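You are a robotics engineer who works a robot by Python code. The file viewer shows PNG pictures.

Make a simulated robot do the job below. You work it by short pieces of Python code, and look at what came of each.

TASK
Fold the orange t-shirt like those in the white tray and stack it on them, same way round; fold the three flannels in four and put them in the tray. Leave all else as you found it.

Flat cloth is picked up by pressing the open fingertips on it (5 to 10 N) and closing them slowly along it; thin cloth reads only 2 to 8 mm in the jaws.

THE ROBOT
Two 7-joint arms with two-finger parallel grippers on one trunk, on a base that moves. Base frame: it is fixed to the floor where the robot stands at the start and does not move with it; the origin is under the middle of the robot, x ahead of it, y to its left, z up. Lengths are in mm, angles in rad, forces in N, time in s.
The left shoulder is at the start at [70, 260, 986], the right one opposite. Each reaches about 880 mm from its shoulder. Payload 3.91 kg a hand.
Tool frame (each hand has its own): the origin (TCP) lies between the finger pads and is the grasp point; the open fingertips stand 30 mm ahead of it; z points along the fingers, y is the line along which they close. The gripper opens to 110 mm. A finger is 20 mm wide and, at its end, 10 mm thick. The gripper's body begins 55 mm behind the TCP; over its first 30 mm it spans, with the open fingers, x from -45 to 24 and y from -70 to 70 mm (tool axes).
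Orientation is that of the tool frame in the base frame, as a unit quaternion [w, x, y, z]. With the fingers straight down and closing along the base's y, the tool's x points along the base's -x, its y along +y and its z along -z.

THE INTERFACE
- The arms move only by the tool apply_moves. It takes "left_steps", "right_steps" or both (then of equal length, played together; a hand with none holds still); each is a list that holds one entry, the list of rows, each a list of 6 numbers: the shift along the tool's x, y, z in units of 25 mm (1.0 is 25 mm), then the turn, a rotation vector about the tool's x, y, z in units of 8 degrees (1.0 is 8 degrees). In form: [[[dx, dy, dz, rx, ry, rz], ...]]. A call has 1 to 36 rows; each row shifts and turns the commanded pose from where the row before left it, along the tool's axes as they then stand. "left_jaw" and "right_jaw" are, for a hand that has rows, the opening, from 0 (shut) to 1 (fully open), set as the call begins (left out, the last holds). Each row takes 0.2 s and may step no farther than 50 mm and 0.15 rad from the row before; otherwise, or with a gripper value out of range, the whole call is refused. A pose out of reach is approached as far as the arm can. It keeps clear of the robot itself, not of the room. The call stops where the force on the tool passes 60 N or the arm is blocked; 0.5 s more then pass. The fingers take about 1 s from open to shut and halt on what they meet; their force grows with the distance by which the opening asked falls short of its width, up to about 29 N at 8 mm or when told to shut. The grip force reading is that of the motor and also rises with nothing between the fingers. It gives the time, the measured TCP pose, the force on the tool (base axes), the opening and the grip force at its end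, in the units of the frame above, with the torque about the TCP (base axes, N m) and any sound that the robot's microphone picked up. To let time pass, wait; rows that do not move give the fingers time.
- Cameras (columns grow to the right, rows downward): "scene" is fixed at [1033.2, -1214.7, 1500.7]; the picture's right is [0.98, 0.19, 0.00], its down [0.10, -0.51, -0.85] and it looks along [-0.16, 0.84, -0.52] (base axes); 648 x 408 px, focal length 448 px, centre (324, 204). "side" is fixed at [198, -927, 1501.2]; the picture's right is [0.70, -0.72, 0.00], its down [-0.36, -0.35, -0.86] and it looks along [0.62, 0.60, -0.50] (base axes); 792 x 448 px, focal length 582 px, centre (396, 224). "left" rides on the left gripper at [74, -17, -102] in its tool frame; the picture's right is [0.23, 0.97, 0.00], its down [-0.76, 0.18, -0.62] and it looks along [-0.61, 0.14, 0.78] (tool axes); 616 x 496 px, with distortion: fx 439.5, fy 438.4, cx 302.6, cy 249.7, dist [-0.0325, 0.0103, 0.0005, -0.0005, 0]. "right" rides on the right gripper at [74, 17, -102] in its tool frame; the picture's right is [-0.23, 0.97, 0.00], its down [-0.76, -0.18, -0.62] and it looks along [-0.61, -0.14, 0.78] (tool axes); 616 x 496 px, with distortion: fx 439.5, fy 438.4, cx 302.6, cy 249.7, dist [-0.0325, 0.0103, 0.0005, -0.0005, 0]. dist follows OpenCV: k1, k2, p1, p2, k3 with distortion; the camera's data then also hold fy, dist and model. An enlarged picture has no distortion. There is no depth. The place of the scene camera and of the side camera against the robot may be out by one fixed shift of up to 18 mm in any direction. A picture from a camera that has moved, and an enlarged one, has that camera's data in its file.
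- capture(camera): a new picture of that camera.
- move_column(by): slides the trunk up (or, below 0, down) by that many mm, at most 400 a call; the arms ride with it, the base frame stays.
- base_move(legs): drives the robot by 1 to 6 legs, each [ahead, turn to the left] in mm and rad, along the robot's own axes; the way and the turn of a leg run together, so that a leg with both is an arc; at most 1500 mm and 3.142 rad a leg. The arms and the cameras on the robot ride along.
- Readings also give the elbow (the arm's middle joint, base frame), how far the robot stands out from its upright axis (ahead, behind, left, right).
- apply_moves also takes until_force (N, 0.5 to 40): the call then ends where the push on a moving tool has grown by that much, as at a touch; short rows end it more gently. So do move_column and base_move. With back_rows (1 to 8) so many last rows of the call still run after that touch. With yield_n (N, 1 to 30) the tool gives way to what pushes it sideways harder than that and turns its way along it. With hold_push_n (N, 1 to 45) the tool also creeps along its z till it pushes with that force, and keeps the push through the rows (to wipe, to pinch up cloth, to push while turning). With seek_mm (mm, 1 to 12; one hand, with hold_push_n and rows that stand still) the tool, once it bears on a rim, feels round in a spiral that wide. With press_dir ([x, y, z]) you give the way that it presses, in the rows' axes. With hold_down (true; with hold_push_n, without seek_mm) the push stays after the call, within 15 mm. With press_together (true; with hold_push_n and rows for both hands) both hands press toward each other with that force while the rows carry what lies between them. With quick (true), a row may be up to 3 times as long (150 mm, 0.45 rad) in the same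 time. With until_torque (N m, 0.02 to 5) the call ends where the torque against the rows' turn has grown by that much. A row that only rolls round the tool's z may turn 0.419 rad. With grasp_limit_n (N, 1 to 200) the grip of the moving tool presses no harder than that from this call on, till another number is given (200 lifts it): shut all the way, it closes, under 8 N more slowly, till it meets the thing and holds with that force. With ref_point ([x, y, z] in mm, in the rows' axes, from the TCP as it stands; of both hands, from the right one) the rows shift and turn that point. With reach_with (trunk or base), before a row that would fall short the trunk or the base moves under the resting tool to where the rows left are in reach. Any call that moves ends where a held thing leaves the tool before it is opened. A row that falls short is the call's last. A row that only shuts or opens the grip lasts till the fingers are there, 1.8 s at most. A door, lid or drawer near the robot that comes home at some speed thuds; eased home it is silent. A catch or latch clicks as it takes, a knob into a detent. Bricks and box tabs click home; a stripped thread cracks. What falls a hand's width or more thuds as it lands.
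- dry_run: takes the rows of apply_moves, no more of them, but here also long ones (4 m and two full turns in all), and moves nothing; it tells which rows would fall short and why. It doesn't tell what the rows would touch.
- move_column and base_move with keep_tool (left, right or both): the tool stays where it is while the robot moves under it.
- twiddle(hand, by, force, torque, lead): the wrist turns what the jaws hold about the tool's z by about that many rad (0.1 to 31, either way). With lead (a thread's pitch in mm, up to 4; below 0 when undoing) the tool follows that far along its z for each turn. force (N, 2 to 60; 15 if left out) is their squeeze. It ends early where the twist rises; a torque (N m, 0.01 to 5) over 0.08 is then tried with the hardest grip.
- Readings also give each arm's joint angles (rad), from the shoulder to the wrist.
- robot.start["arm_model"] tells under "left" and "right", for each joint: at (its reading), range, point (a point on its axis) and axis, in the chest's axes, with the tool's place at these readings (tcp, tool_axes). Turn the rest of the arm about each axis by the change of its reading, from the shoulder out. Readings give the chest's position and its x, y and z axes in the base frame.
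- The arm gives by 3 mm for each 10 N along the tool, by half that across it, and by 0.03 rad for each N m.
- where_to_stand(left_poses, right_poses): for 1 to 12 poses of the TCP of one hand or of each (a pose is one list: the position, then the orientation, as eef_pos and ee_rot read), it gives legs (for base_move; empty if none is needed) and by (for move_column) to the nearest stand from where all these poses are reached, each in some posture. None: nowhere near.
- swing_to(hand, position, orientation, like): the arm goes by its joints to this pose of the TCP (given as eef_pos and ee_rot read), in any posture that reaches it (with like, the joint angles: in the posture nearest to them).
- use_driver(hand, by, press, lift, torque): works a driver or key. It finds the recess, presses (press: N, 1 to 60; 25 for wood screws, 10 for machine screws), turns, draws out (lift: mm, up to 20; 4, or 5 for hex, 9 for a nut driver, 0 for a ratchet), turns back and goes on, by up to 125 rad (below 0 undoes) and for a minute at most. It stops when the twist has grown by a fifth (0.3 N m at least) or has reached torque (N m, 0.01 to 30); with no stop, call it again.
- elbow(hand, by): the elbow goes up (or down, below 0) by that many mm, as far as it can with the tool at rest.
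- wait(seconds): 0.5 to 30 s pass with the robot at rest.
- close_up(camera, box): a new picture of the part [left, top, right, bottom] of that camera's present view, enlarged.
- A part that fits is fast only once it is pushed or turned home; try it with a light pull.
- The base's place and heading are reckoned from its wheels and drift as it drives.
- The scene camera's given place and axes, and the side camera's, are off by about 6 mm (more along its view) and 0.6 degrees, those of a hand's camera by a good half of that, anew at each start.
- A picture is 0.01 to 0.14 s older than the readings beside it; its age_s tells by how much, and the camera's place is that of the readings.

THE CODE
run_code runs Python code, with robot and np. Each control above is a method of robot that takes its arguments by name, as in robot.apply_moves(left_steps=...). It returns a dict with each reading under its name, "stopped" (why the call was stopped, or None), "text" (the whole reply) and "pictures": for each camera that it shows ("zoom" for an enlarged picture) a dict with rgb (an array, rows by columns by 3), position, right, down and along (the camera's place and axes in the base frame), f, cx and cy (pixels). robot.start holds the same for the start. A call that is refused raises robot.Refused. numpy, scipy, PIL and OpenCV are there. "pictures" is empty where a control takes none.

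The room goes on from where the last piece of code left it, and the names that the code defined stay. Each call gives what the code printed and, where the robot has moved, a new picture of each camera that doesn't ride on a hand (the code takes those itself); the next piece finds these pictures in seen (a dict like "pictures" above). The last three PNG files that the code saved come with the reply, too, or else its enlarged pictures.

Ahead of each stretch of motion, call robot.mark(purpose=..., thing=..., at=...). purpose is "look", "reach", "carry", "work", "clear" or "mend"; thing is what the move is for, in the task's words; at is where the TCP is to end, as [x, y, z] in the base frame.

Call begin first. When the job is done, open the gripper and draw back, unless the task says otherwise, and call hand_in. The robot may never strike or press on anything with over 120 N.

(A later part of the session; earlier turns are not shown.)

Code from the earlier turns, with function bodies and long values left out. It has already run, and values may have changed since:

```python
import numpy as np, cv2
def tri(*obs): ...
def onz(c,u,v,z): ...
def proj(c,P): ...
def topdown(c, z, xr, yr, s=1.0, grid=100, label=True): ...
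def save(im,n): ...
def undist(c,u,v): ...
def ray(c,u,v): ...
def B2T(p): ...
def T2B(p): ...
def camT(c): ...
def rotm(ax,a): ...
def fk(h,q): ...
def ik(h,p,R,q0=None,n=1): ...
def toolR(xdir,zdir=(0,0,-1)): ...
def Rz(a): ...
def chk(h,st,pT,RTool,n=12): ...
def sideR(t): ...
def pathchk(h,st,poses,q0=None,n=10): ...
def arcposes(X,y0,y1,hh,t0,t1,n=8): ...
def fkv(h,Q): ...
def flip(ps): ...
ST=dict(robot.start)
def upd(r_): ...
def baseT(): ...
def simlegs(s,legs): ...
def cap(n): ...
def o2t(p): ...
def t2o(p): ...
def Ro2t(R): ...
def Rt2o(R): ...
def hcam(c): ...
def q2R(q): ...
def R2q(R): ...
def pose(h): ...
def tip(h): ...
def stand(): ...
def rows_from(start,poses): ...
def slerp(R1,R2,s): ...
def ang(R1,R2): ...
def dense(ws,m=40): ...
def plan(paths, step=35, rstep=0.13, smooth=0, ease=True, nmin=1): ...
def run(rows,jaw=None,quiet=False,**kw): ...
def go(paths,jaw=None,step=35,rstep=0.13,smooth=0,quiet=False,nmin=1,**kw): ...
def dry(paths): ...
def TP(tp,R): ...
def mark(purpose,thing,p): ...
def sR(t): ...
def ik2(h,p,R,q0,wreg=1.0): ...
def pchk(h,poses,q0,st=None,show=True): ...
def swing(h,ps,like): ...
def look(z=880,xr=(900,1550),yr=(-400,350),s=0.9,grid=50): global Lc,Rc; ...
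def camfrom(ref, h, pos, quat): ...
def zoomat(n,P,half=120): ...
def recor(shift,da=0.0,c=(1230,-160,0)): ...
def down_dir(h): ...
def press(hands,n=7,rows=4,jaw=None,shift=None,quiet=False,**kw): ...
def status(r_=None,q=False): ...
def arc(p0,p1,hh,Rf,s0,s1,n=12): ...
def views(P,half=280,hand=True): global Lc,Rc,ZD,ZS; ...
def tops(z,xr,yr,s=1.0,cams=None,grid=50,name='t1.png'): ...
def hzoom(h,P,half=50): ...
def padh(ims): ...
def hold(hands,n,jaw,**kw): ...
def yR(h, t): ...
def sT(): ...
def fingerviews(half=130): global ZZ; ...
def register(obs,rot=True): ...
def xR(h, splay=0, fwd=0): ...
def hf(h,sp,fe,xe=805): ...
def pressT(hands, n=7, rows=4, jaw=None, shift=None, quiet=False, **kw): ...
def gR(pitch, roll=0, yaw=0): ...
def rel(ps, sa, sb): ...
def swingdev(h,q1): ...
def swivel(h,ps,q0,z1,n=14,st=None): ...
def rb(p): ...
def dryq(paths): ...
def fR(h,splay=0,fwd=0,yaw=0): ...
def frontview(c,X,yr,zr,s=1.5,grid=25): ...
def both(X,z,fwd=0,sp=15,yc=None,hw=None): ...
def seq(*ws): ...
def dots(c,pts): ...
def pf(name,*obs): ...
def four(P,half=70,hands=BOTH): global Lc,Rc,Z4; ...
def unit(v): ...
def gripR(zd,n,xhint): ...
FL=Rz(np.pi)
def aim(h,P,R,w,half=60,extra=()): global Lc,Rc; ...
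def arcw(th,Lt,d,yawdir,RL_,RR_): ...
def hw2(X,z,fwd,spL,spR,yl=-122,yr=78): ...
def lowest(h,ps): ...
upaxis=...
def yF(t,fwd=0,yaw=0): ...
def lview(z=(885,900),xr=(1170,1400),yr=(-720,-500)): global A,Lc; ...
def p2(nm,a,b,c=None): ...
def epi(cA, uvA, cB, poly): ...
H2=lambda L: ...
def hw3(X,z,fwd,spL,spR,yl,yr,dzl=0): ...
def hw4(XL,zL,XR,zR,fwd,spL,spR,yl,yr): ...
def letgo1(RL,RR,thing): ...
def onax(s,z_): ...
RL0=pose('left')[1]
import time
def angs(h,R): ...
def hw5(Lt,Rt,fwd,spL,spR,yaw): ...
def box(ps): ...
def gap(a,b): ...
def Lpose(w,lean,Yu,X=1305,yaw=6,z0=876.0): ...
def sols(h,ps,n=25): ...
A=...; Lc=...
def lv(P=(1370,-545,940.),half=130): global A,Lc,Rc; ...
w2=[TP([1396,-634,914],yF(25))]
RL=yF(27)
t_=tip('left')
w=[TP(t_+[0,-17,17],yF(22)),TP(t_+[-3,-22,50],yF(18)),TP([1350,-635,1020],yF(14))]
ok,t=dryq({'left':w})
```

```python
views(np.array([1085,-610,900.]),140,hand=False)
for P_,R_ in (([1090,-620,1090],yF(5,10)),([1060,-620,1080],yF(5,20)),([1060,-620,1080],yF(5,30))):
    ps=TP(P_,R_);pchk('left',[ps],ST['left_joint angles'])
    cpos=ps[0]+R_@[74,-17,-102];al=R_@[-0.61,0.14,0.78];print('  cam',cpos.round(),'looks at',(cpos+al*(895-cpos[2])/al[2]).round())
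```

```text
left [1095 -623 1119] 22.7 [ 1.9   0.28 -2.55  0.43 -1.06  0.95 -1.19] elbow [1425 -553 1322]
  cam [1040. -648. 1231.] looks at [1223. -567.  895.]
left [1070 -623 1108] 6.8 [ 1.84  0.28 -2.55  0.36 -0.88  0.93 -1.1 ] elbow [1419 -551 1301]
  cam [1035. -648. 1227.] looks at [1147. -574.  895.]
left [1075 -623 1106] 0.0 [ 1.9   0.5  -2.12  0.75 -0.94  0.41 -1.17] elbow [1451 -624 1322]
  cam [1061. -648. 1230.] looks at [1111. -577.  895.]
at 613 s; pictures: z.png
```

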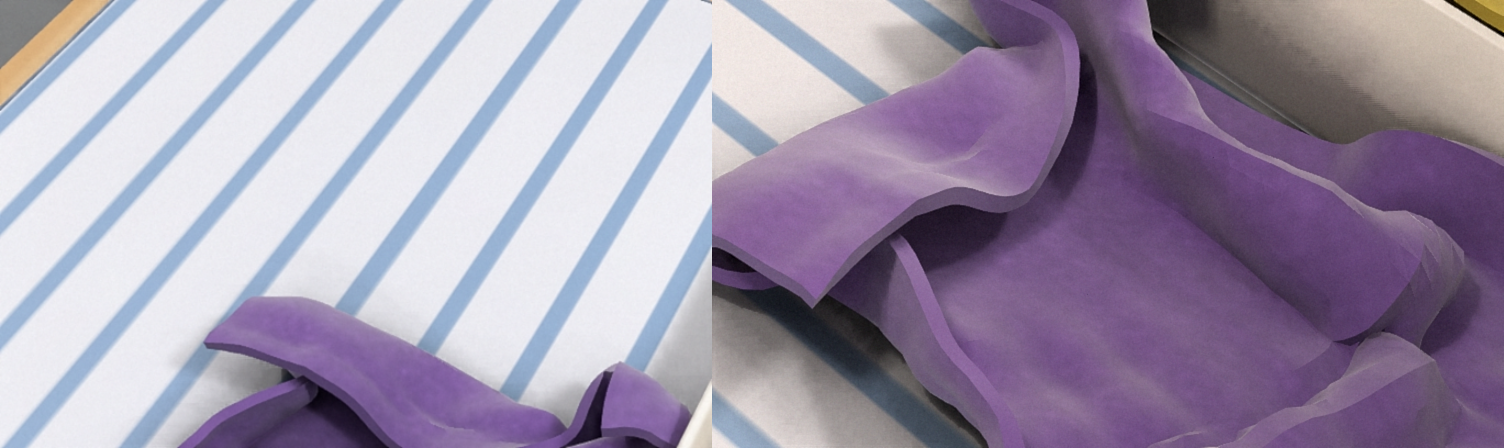

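```python
w=[TP([1240,-640,1065],yF(9,14)),TP([1105,-650,1075],yF(4,27))]
ok,t=dryq({'left':w});print(t)
if ok:
    mark('reach','purple flannel',w[-1][0])
    go({'left':w},jaw=60,step=28,smooth=3)
    Lc=hcam(cap('left'));c=hzoom('left',np.array([1085,-630,895.]),150)
    save(np.hstack([Lc['rgb'],c['rgb'][:496]]),'h.png')
    save(topdown(Lc,895,(950,1250),(-800,-480),2.5,grid=20),'t1.png')
```

```text
every row is in reach
l tip [1105.7 -649.4 1075. ] F [ 0.4 -0.7  0.3] w 60.4 gf 0.1 q [2.0, 0.6, -2.1, 1.0, -1.0, 0.3, -1.2]
r tip [1349.8  140.2 1049.4] F [-0.4 -0.   0.3] w 43.9 gf 0.2 q [1.2, 1.4, -1.4, 1.8, -0.3, 0.7, 1.1]
t 615.9 stopped None
at 616 s; pictures: scene, side, h.png, t1.png
```

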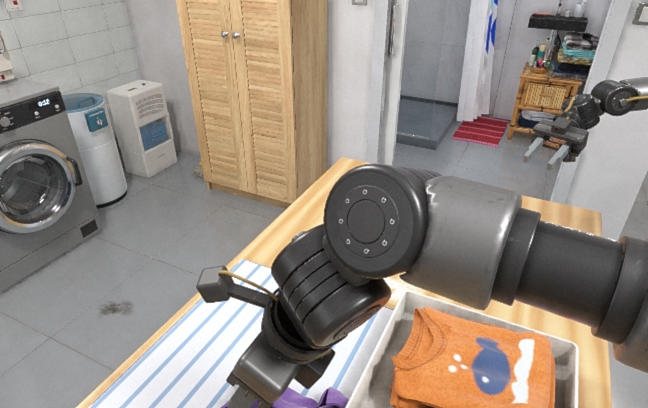

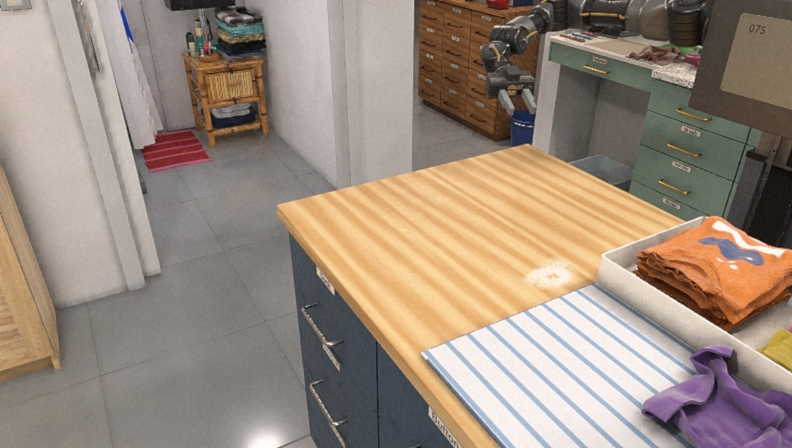

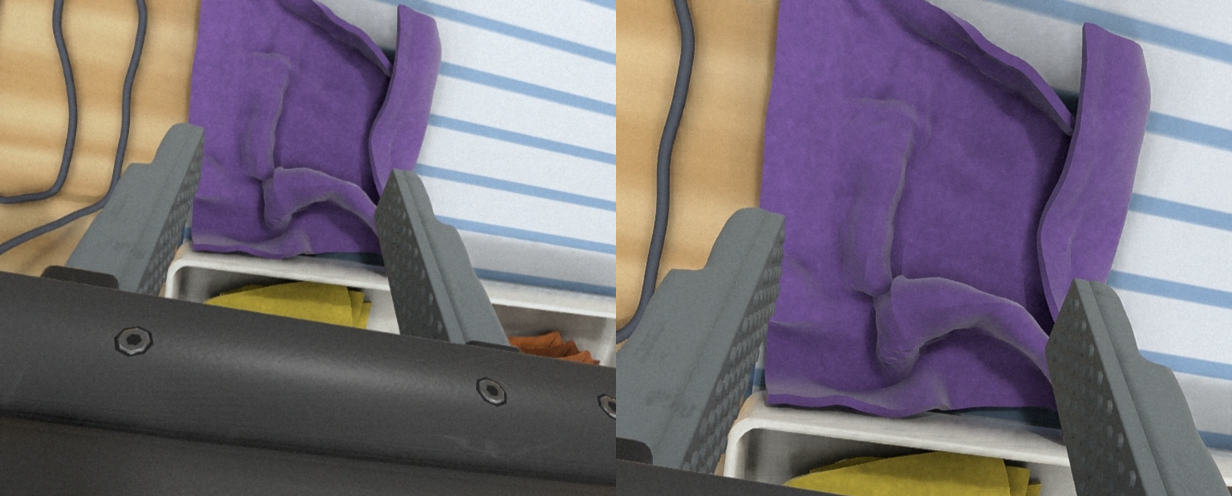

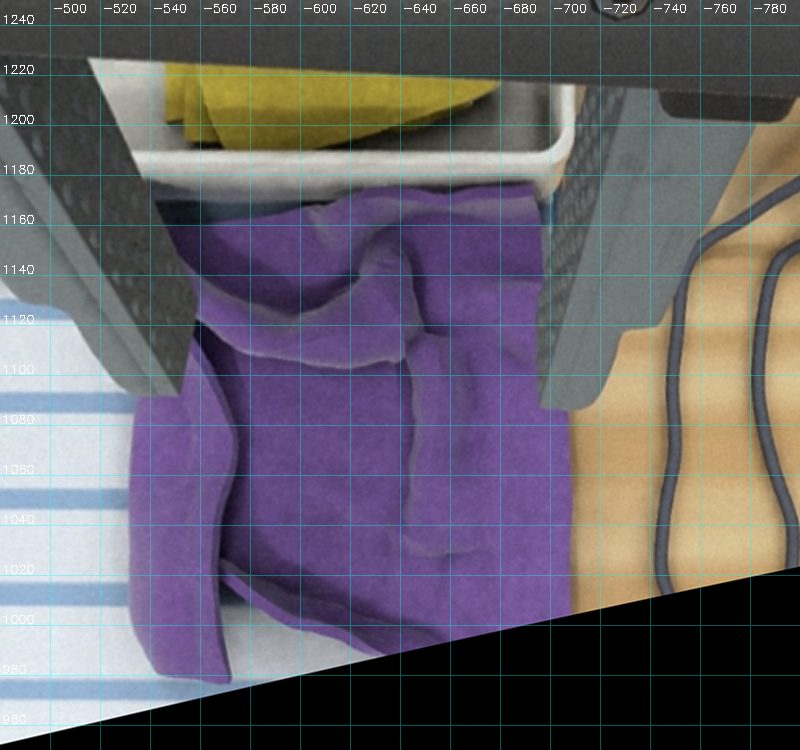

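```python
four(np.array([1150,-545,915.]),55,hands=['left'])
c3=hzoom('left',np.array([1160,-680,895.]),45);save(c3['rgb'],'t1.png')
```

```text
{'scene': (408, 648), 'side': (448, 792), 'left': (500, 616)}
at 616 s; pictures: z.png, h.png, t1.png
```

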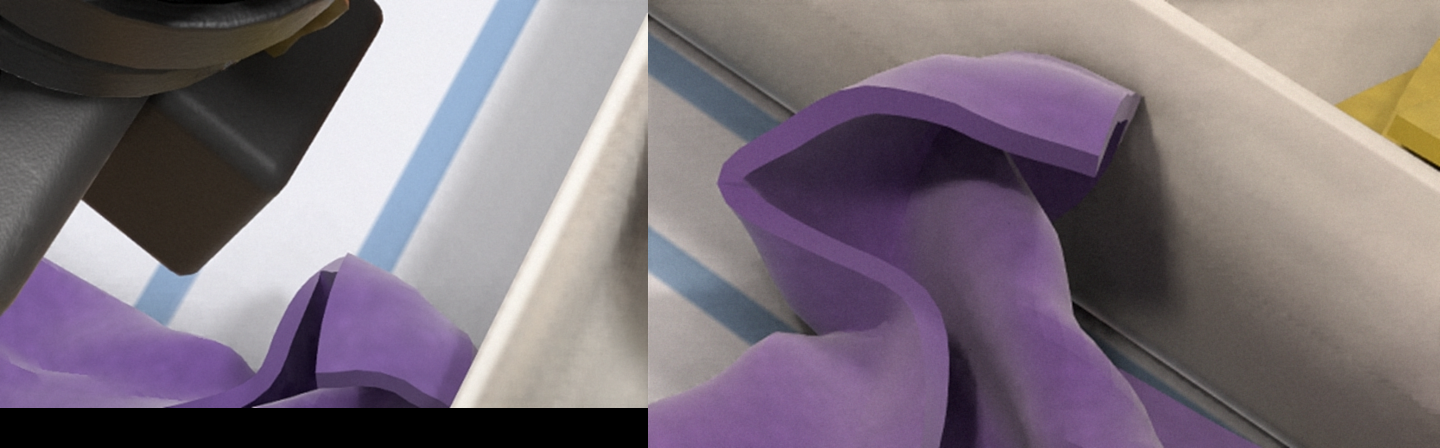

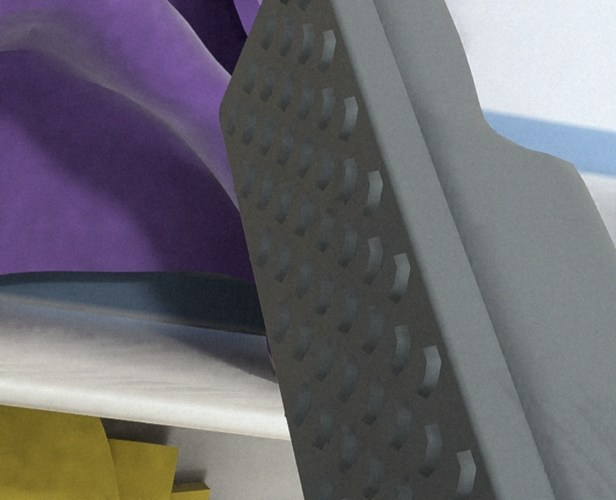

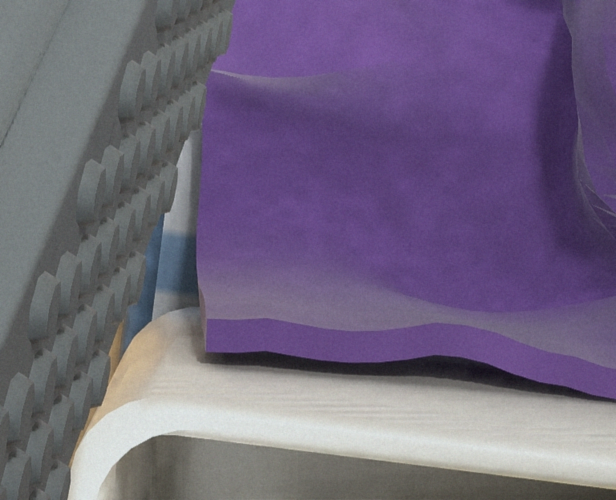

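```python
RV=yF(6,12,0);Pv=np.array([1146,-683,884.])
w=[TP([1135,-672,990],yF(5,18)),TP(Pv+[4,0,42],RV)]
pchk('left',w+[TP(Pv,RV)],ST['left_joint angles'])
B=box(TP(Pv,RV));print(B.min(0).round(),B.max(0).round(),lowest('left',TP(Pv,RV)))
ok,t=dryq({'left':w+[TP(Pv,RV)]});print(t)
L_old=c3
if ok:
    mark('reach','purple flannel',TP(Pv,RV)[0])
    go({'left':w},jaw=32,step=22,smooth=3)
    Lc=hcam(cap('left'));c,im=aim('left',Pv,RV,32,55)
    save(np.hstack([Lc['rgb'],im[:496]]),'h.png')
```

```text
left [1144 -675 1018] 0.0 [ 1.82  0.64 -2.13  0.86 -1.03  0.42 -1.24] elbow [1468 -668 1290]
left [1156 -686  955] 0.0 [ 1.67  0.56 -2.15  0.63 -1.06  0.54 -1.35] elbow [1448 -643 1245]
left [1152 -686  913] 0.0 [ 1.56  0.5  -2.13  0.48 -1.02  0.57 -1.4 ] elbow [1438 -624 1208]
[1076. -768.  882.] [1223. -622. 1053.] (array([1206., -762.,  950.]), np.float64(-765.0))
every row is in reach
l tip [1148.5 -683.2  925.7] F [ 0.4 -0.5  0.6] w 32.3 gf 0.0 q [1.7, 0.6, -2.2, 0.7, -1.0, 0.6, -1.3]
r tip [1349.6  140.1 1049.4] F [-0.2  0.   0.3] w 43.9 gf 0.0 q [1.2, 1.4, -1.4, 1.8, -0.3, 0.7, 1.1]
t 618.1 stopped None
at 618 s; pictures: scene, side, h.png
```

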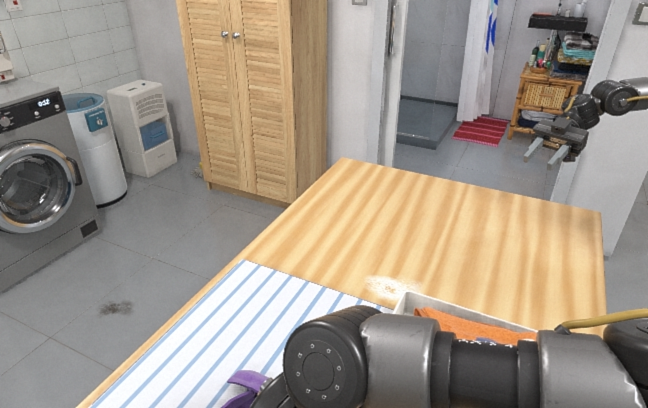

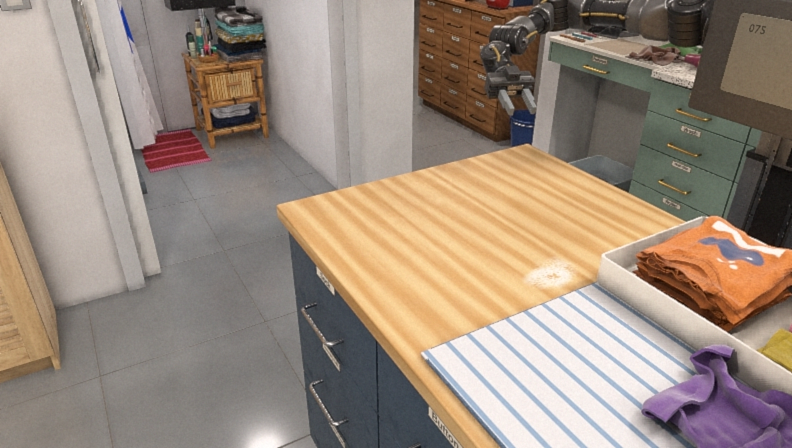

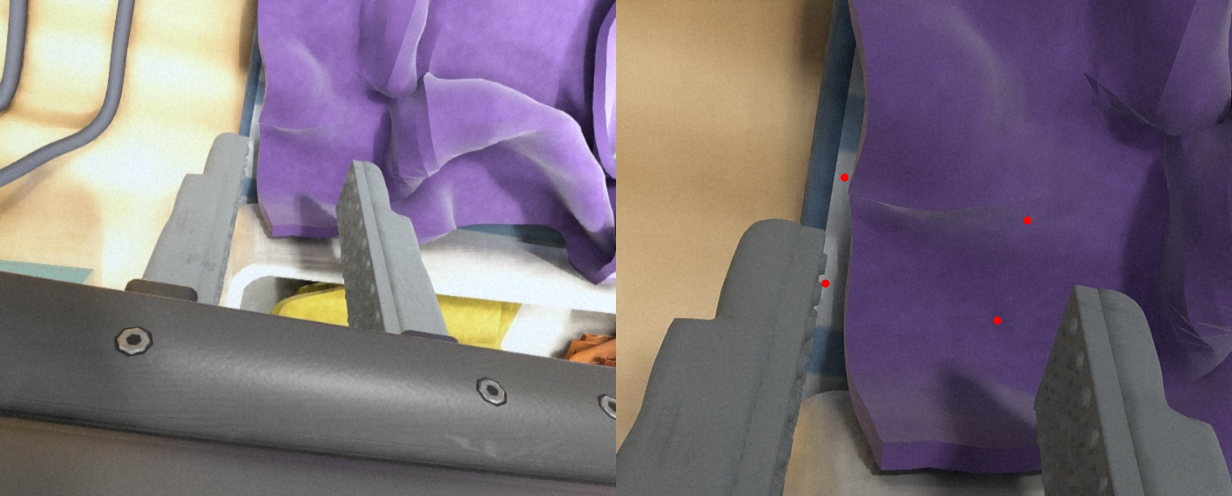

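```python
pf('corner in',(L_old,207,320),(c,268,444));pf('corner out',(L_old,206,352),(c,266,470))
pf('ripple',(L_old,212,70),(c,234,192))
pf('rim',(L_old,160,402),(Lc,262,263))
pf('mat stripe',(L_old,165,232),(c,205,325))
print([onz(c,u,v,885).round() for u,v in ((236,250),(230,330),(236,390))])
print('iron',onz(Lc,92,268,880).round(),onz(Lc,5,262,880).round())
```

```text
corner in [1164. -691.  929.] [0.2, 0.2]
corner out [1169. -691.  929.] [0.2, 0.2]
ripple [1138. -697.  883.] [0.3, 0.3]
rim [1172. -695.  942.] [0.3, 0.3]
mat stripe [1160. -700.  892.] [0.7, 0.7]
[array([1148., -696.,  885.]), array([1162., -694.,  885.]), array([1173., -691.,  885.])]
iron [1218. -762.  880.] [1220. -799.  880.]
at 618 s; pictures: none, as the robot has not moved
```

```python
Ra,Rb_=yF(0,18,0),yF(0,28,0)
w=[TP([1137,-678,905],Ra),TP([1134,-676,895],Ra)]
mark('work','purple flannel',TP([1080,-668,888],Rb_)[0])
ok,t=dryq({'left':w+[TP([1080,-668,888],Rb_)]});print(t)
if ok:
    go({'left':w},jaw=20,step=12,quiet=True)
    go({'left':[TP([1134,-676,880],Ra)]},step=4,until_force=2.5)
    t_=tip('left')
    rows=plan({'left':[TP([1080,-668,t_[2]+1.6],Rb_)]},step=8)
    run(rows,hold_push_n=3,press_dir=down_dir('left'))
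    Lc=hcam(cap('left'));c=hzoom('left',np.array([1130,-680,890.]),60)
    save(padh([Lc['rgb'],c['rgb']]),'h.png')
```

```text
every row is in reach
l tip [1133.9 -675.6  888.8] F [ 0.3 -0.3  1.6] w 20.5 gf 0.1 q [1.6, 0.6, -2.1, 0.8, -0.9, 0.3, -1.2]
r tip [1350.   140.4 1049.3] F [-0.2 -0.3  0.4] w 43.9 gf 0.0 q [1.2, 1.4, -1.4, 1.8, -0.3, 0.7, 1.1]
t 620.7 stopped stopped in row 5 (left hand): the force on the tool changed by as much as was asked; the commanded pose now lies on the row's line, as far along as the tool got | stopped in row 5 (left hand): the force on the tool changed by as much as was asked; the commanded pose now lies on the row's line, as far along as the tool got
l tip [1080.5 -668.5  891. ] F [ 0.8 -0.6  1.2] w 20.5 gf 0.1 q [1.6, 0.6, -2.1, 0.8, -0.7, 0.2, -1.2]
r tip [1349.7  140.3 1049.3] F [-0.3 -0.1  0.5] w 43.9 gf 0.0 q [1.2, 1.4, -1.4, 1.8, -0.3, 0.7, 1.1]
t 622.6 stopped None
at 623 s; pictures: scene, side, h.png
```

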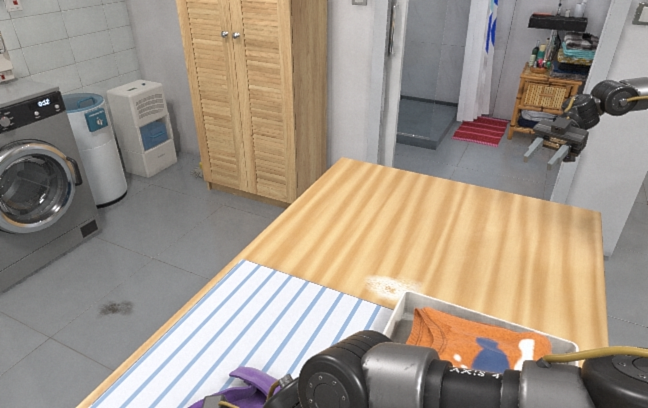

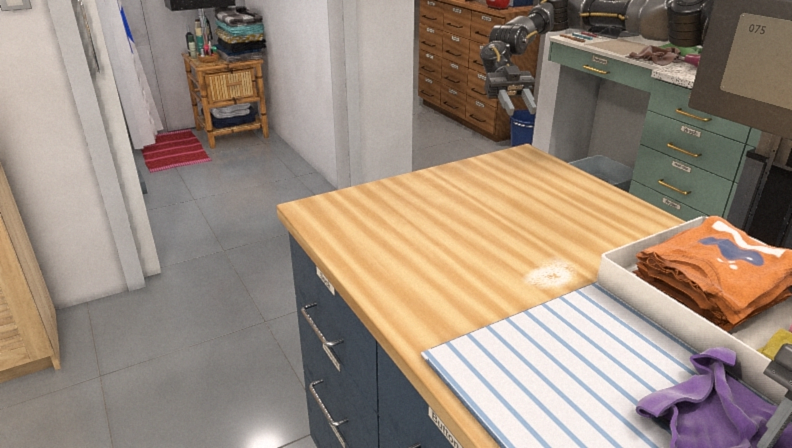

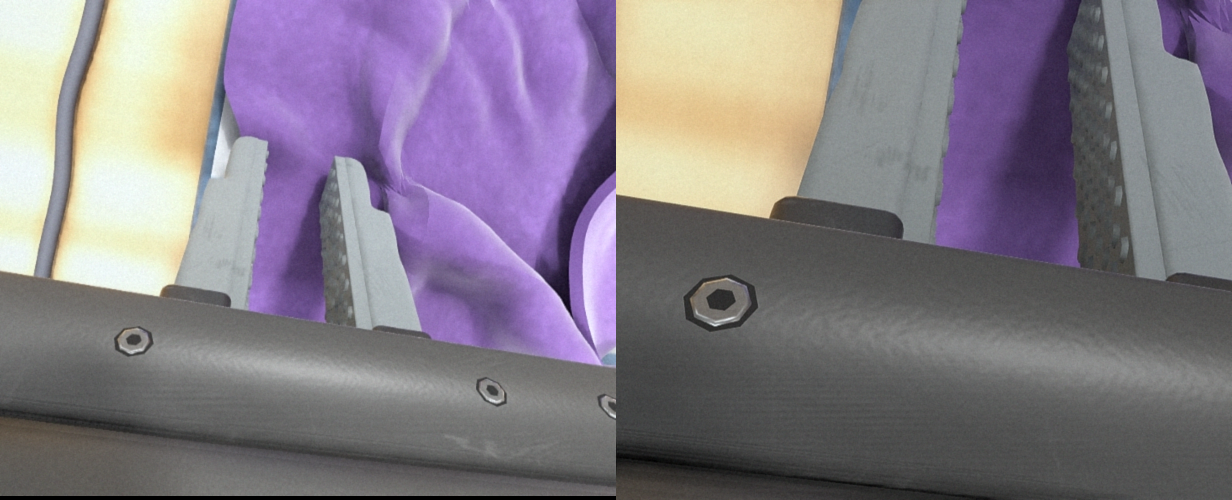

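```python
RV=yF(5,15,0)
w=[TP([1086,-669,915],yF(1,26)),TP([1112,-673,935],yF(3,20)),TP([1134,-677,928],RV)]
ok,t=dryq({'left':w});print(t)
if ok:
    mark('reach','purple flannel',TP([1138,-677,885],RV)[0])
    go({'left':w},jaw=32,step=16,smooth=3)
    Lc=hcam(cap('left'));c,im=aim('left',np.array([1138,-677,884.]),RV,32,55)
    save(np.hstack([Lc['rgb'],im[:496]]),'h.png')
```

```text
every row is in reach
l tip [1133.9 -676.9  927.4] F [ 0.3 -0.6 -0.1] w 32.3 gf 0.1 q [1.7, 0.6, -2.2, 0.7, -1.0, 0.5, -1.3]
r tip [1349.8  140.2 1049.4] F [-0.2 -0.1  0.6] w 43.9 gf 0.0 q [1.2, 1.4, -1.4, 1.8, -0.3, 0.7, 1.1]
t 624.4 stopped None
at 624 s; pictures: scene, side, h.png
```

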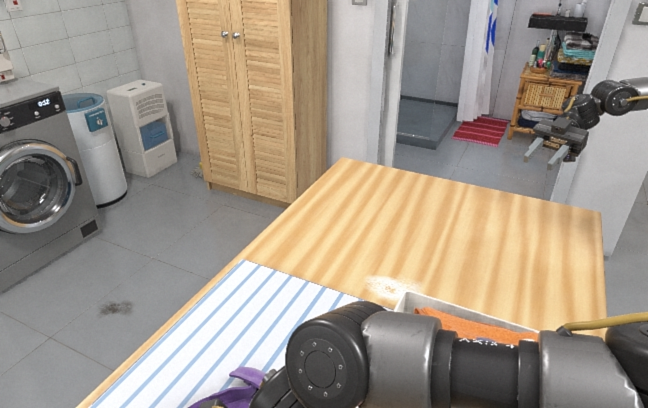

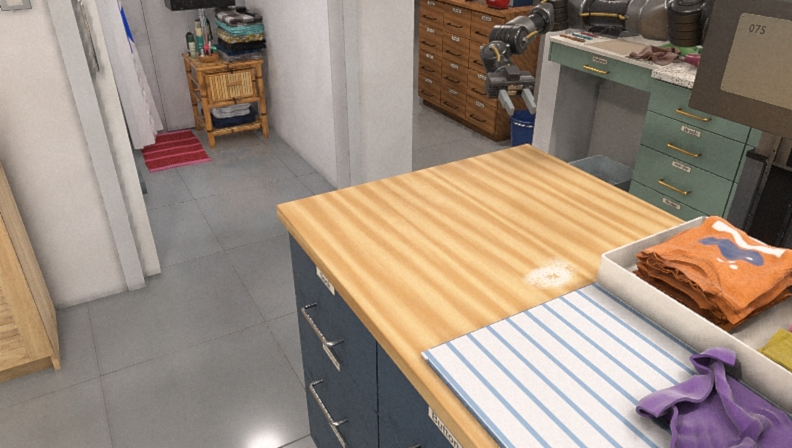

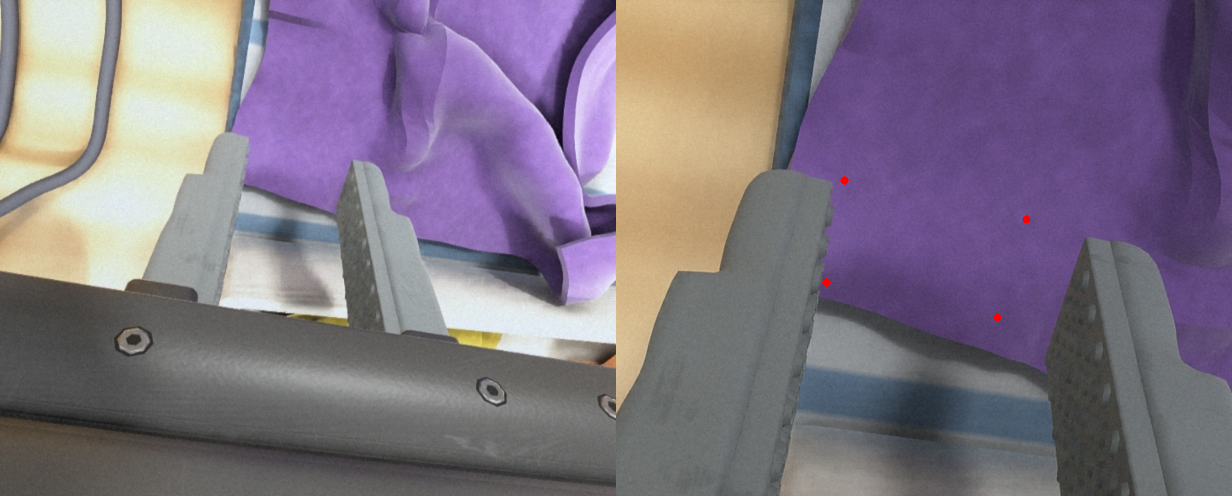

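```python
E1=[onz(c,u,v,884) for u,v in ((243,0),(222,55),(195,115),(175,165))];E2=[onz(c,u,v,884) for u,v in ((207,296),(300,327),(425,370))]
print(np.round(E1),np.round(E2))
a1=E1[-1][:2];d1=unit(E1[-1][:2]-E1[-3][:2]);a2=E2[0][:2];d2=unit(E2[0][:2]-E2[-1][:2])
s=np.linalg.solve(np.array([d1,-d2]).T,a2-a1);C=a1+s[0]*d1;print('corner',C.round(1))
print('mat edge',[onz(c,u,v,877).round() for u,v in ((178,0),(158,165))])
RV=yF(4,13,22);yh=unit(RV[:,1]*[1,1,0]);xh=unit(RV[:,0]*[1,1,0])
Pv=np.r_[C,884]+15*yh+5*xh;print(Pv.round(1),lowest('left',TP(Pv,RV)))
pchk('left',[TP(Pv,RV)],ST['left_joint angles'])
w=[TP(Pv+[0,0,18],RV)]
ok,t=dryq({'left':w+[TP(Pv,RV)]});print(t)
if ok:
    go({'left':w},jaw=34,step=14,quiet=True)
    Lc=hcam(cap('left'));c,im=aim('left',Pv,RV,34,50)
    save(np.hstack([Lc['rgb'],im[:496]]),'h.png')
```

```text
[[1100. -695.  884.]
 [1109. -697.  884.]
 [1119. -700.  884.]
 [1127. -702.  884.]] [[1149. -693.  884.]
 [1152. -676.  884.]
 [1156. -651.  884.]]
corner [1146.4 -707.2]
mat edge [array([1102., -705.,  877.]), array([1129., -705.,  877.])]
[1136.3 -695.   884. ] (array([1222., -742.,  952.]), np.float64(-767.0))
left [1143 -694  913] 0.0 [ 1.57  0.5  -2.12  0.53 -1.02  0.41 -0.99] elbow [1437 -623 1212]
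every row is in reach
at 625 s; pictures: scene, side, h.png
```

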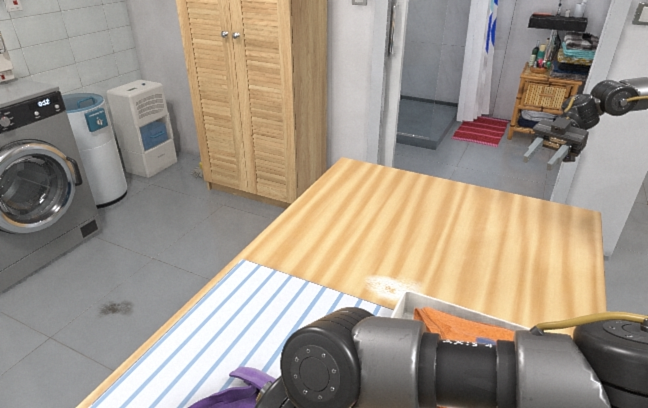

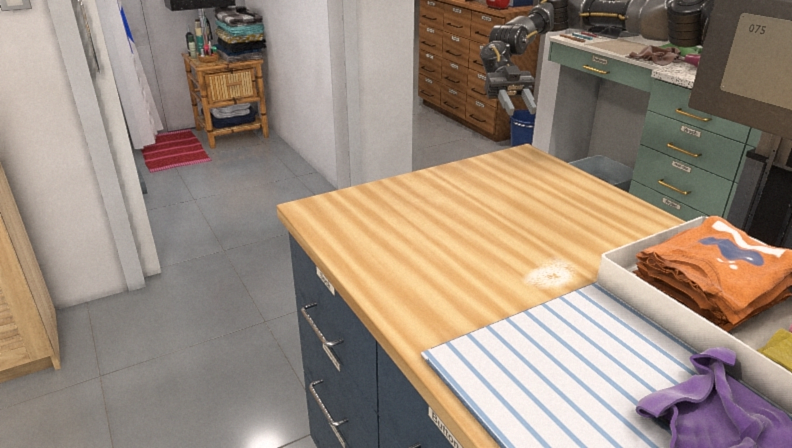

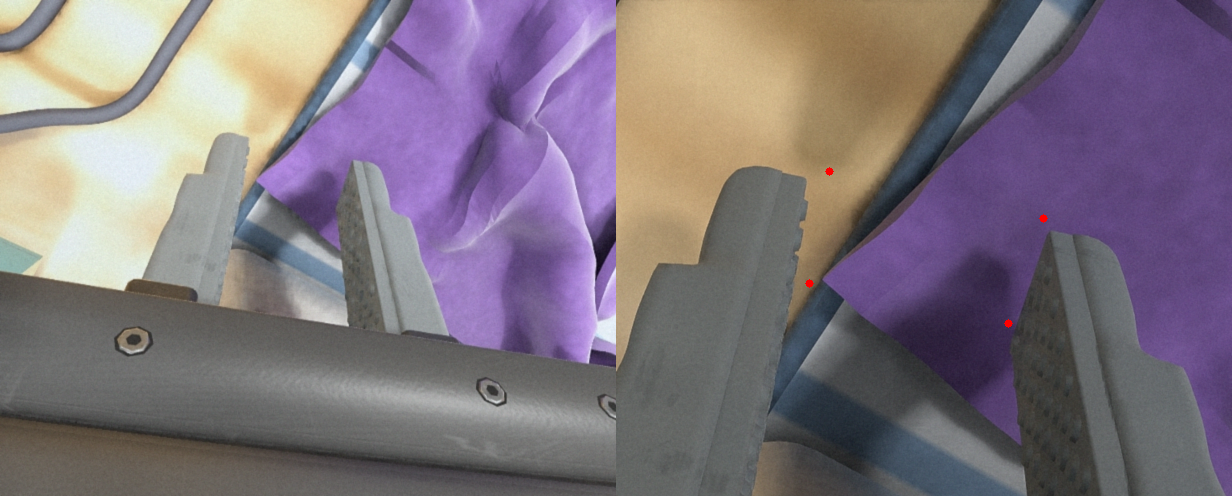

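```python
P1=tip('left')-4*xh+1*yh
go({'left':[TP(P1+[0,0,-8],RV),TP(P1+[0,0,-22],RV)]},step=4,until_force=4)
mark('work','purple flannel',pose('left')[0]+12*yh)
press(['left'],7,rows=3,quiet=True)
press(['left'],7,rows=2,jaw=25,shift={'left':4.5*yh},quiet=True)
press(['left'],7,rows=2,jaw=16,shift={'left':4.5*yh})
Lc=hcam(cap('left'));c=hzoom('left',tip('left'),45)
save(padh([Lc['rgb'],c['rgb']]),'h.png')
```

```text
l tip [1139.6 -693.1  886.6] F [-0.3 -0.5  1.8] w 32.3 gf 0.1 q [1.6, 0.5, -2.1, 0.6, -1.0, 0.4, -1.0]
r tip [1350.   140.2 1049.3] F [-0.2 -0.3  0.4] w 43.9 gf 0.2 q [1.2, 1.4, -1.4, 1.8, -0.3, 0.7, 1.1]
t 627.4 stopped stopped in row 7 (left hand): the force on the tool changed by as much as was asked; the commanded pose now lies on the row's line, as far along as the tool got | stopped in row 7 (left hand): the force on the tool changed by as much as was asked; the commanded pose now lies on the row's line, as far along as the tool got
l tip [1136.9 -685.1  886.1] F [ 0.6 -2.8  7.8] w 15.2 gf 0.1 q [1.6, 0.5, -2.1, 0.6, -1.0, 0.4, -1.0]
r tip [1350.8  140.  1049.9] F [-0.3 -0.1  0.5] w 43.9 gf 0.1 q [1.2, 1.4, -1.4, 1.8, -0.3, 0.7, 1.1]
t 629.9 stopped None
at 630 s; pictures: scene, side, h.png
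```

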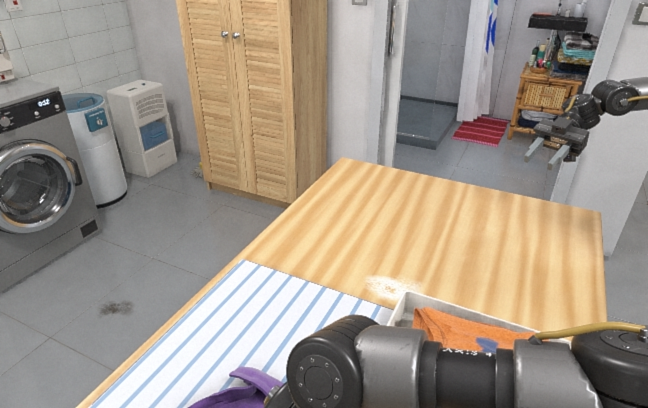

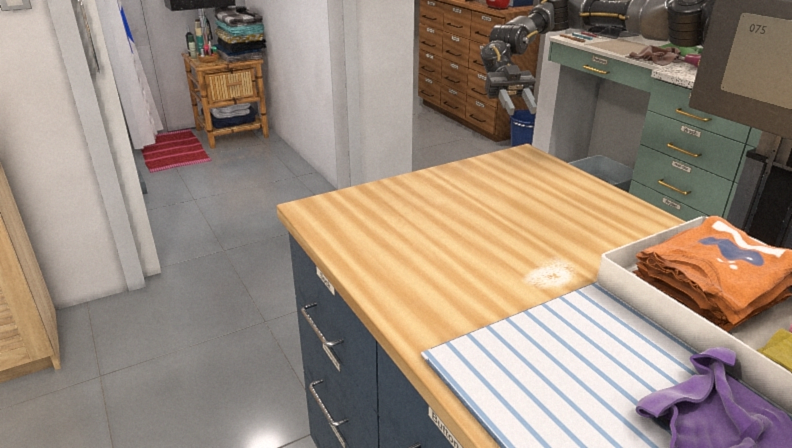

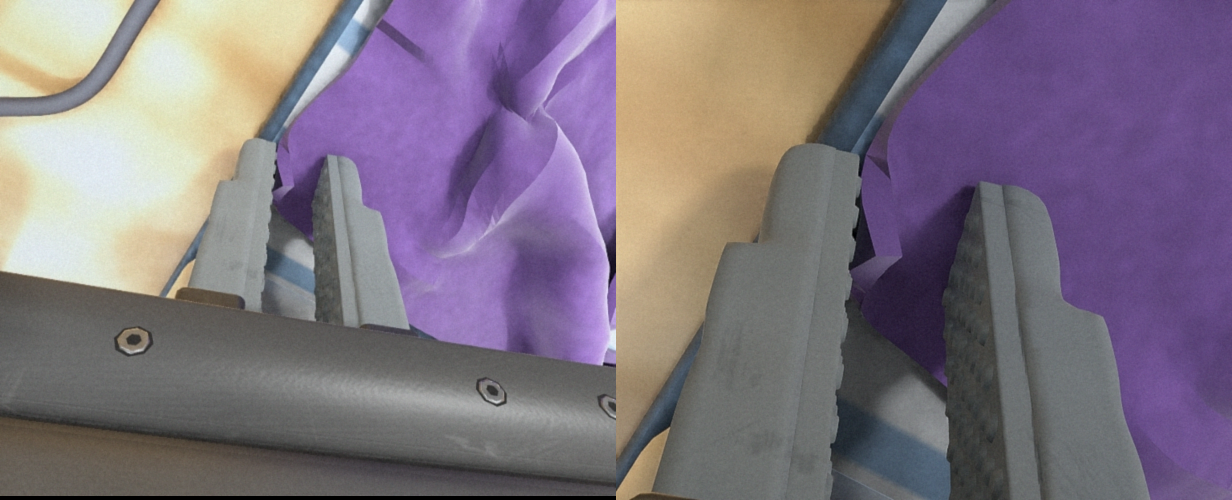

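```python
press(['left'],6,rows=3,jaw=0,shift={'left':4*yh})
t_=tip('left')
mark('carry','purple flannel',TP([1270,-158,1263],fR('left',7,8,0)@FL)[0])
go({'left':[TP(t_+[-4,3,20],RV),TP(t_+[-14,12,60],yF(4,18,22))]},step=14)
Lc=hcam(cap('left'));c=hzoom('left',tip('left'),45)
save(padh([Lc['rgb'],c['rgb']]),'h.png')
```

```text
l tip [1135.6 -681.9  886.6] F [ 1.3 -2.6  7.1] w 5.3 gf 3.3 q [1.6, 0.5, -2.1, 0.6, -1.0, 0.4, -1.0]
r tip [1350.4  140.3 1049.6] F [-0.3 -0.2  0.6] w 43.9 gf 0.1 q [1.2, 1.4, -1.4, 1.8, -0.3, 0.7, 1.1]
t 630.7 stopped None
l tip [1120.9 -669.2  943.6] F [ 0.2 -0.4  0.4] w 2.6 gf 28.9 q [1.7, 0.6, -2.0, 0.8, -1.1, 0.2, -0.9]
r tip [1349.7  140.  1049.4] F [-0.4 -0.1  0.4] w 43.9 gf 0.1 q [1.2, 1.4, -1.4, 1.8, -0.3, 0.7, 1.1]
t 632.3 stopped None
at 632 s; pictures: scene, side, h.png
```

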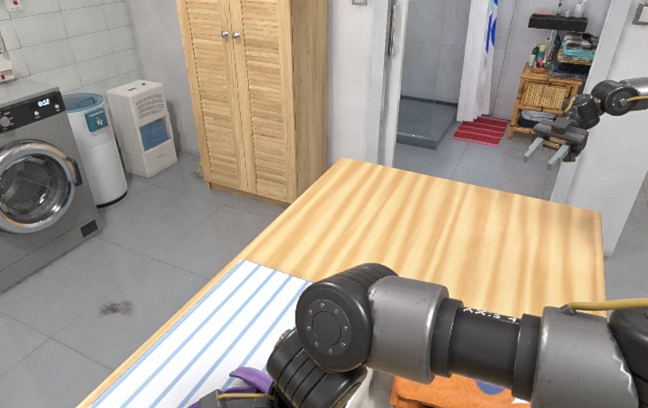

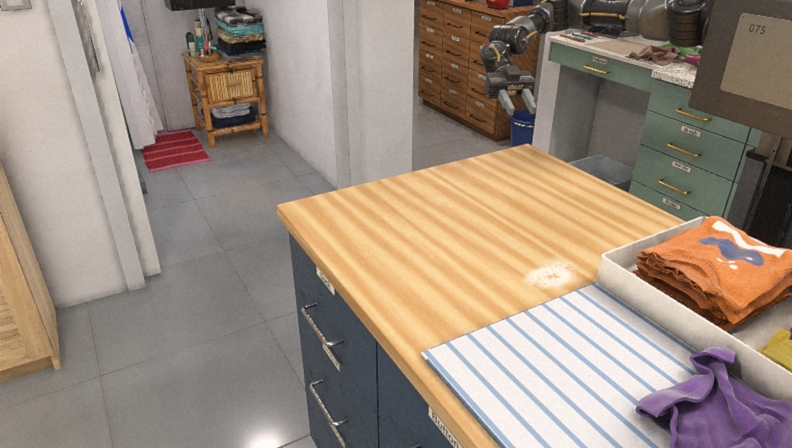

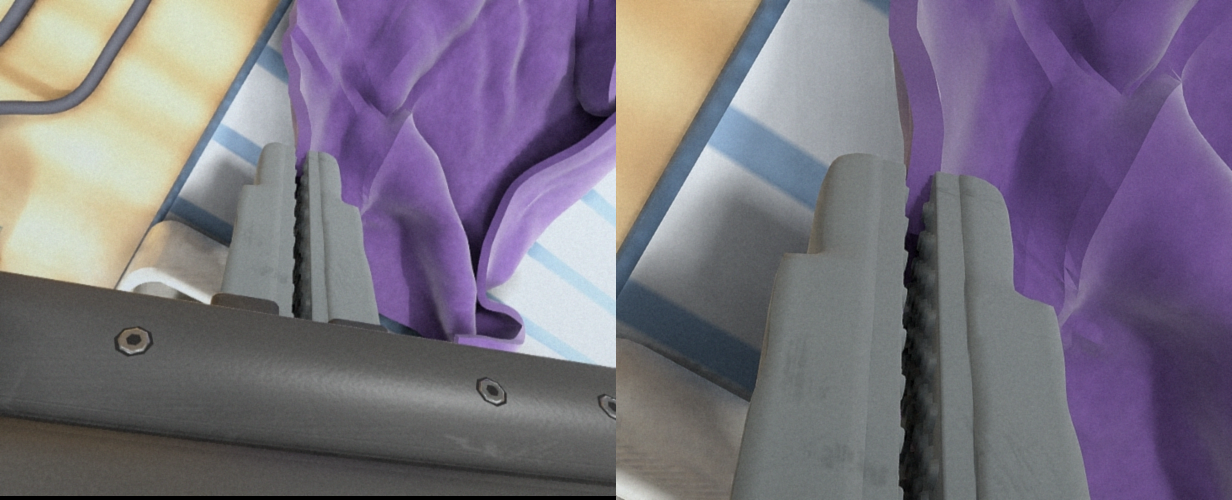

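```python
RH=RL0@Rz(np.radians(140))
def lean_yaw(t,fwd,yaw): return rotm((0,1,0),np.radians(fwd))@rotm((1,0,0),np.radians(t))@Rz(np.radians(yaw))@toolR((-1,0,0))
Lw=[TP([1105,-645,1050],lean_yaw(3,24,15)),TP([1092,-610,1180],lean_yaw(2,32,5)),TP([1095,-510,1262],lean_yaw(3,34,-8)),TP([1115,-310,1280],lean_yaw(8,30,-28)),TP([1195,-195,1278],lean_yaw(9,18,-42)),TP([1270,-158,1268],RH)]
p0,R0=pose('right');t0=tip('right');t1=np.array([1365,15,1066.]);RRp=fR('right',88,0,-42)
Rw=[TP(t0+(t1-t0)*s,slerp(R0,RRp,s)) for s in (0,0.1,0.3,0.6,0.85,1)]
pchk('left',Lw,ST['left_joint angles']);pchk('right',Rw[-2:],ST['right_joint angles'])
ok,t=dryq({'left':Lw,'right':Rw});print(t)
if ok:
    go({'left':Lw,'right':Rw},jaw={'right':38},step=28,rstep=0.1,smooth=4)
    time.sleep(2)
    views(np.array([1270,-158,1080.]),250)
```

```text
left [1117 -647 1077] 0.0 [ 1.91  0.6  -2.12  0.9  -1.02  0.35 -0.9 ] elbow [1467 -655 1322]
left [1108 -611 1205] 0.0 [ 2.13  0.55 -2.15  0.97 -1.06  0.35 -0.98] elbow [1487 -638 1391]
left [1112 -512 1287] 0.0 [ 2.26  0.37 -2.18  0.98 -1.09  0.43 -1.03] elbow [1491 -577 1444]
left [1130 -314 1306] 0.0 [ 2.28  0.02 -2.18  0.87 -1.07  0.61 -1.11] elbow [1482 -448 1461]
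left [1204 -200 1306] 0.1 [ 2.36 -0.21 -2.28  0.82 -1.06  0.96 -1.13] elbow [1509 -361 1472]
left [1274 -161 1298] 0.1 [ 2.45 -0.28 -2.29  0.95 -1.03  1.14 -1.12] elbow [1536 -337 1489]
right [1381   57 1066] 0.0 [ 0.92  1.4  -1.46  2.29  0.25  0.04  1.14] elbow [1697  425 1172]
right [1385   37 1067] 0.0 [ 0.85  1.34 -1.45  2.35  0.34 -0.08  1.06] elbow [1686  419 1155]
every row is in reach
l tip [1272.1 -157.3 1265.6] F [ 0.2 -0.4 -0.2] w 2.6 gf 28.8 q [2.5, -0.3, -2.3, 1.0, -1.0, 1.1, -1.1]
r tip [1365.5   14.9 1066.3] F [-0.1  0.3  0.3] w 38.0 gf 0.0 q [0.9, 1.3, -1.4, 2.3, 0.3, -0.1, 1.1]
t 639.2 stopped None
at 642 s; pictures: scene, side, z.png, h.png
```

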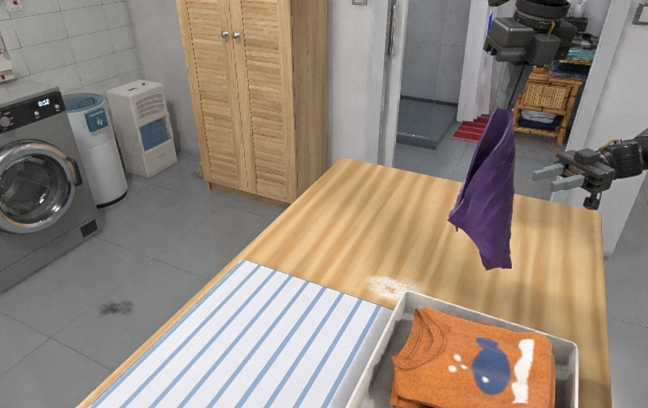

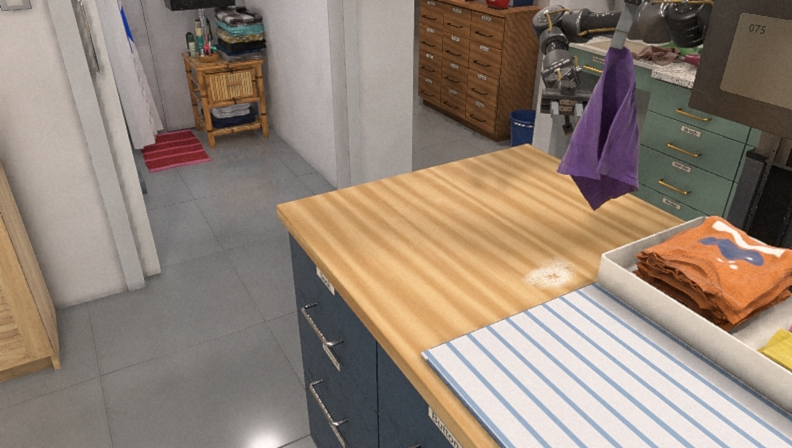

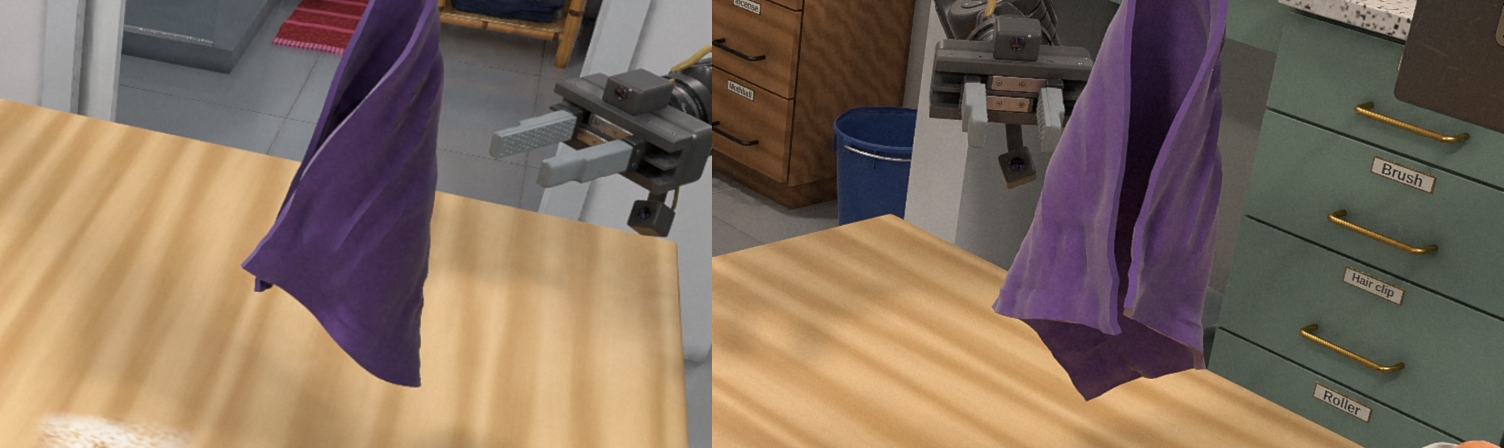

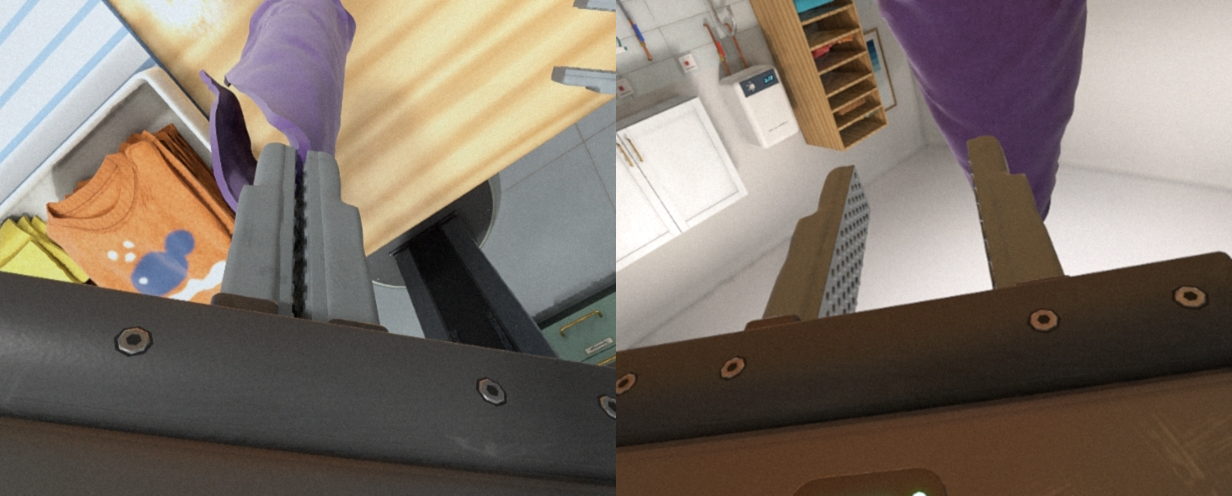

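```python
four(np.array([1230,-170,1050.]),70,hands=['left'])
```

```text
{'scene': (408, 648), 'side': (448, 792), 'left': (500, 616)}
at 644 s; pictures: z.png, h.png
```

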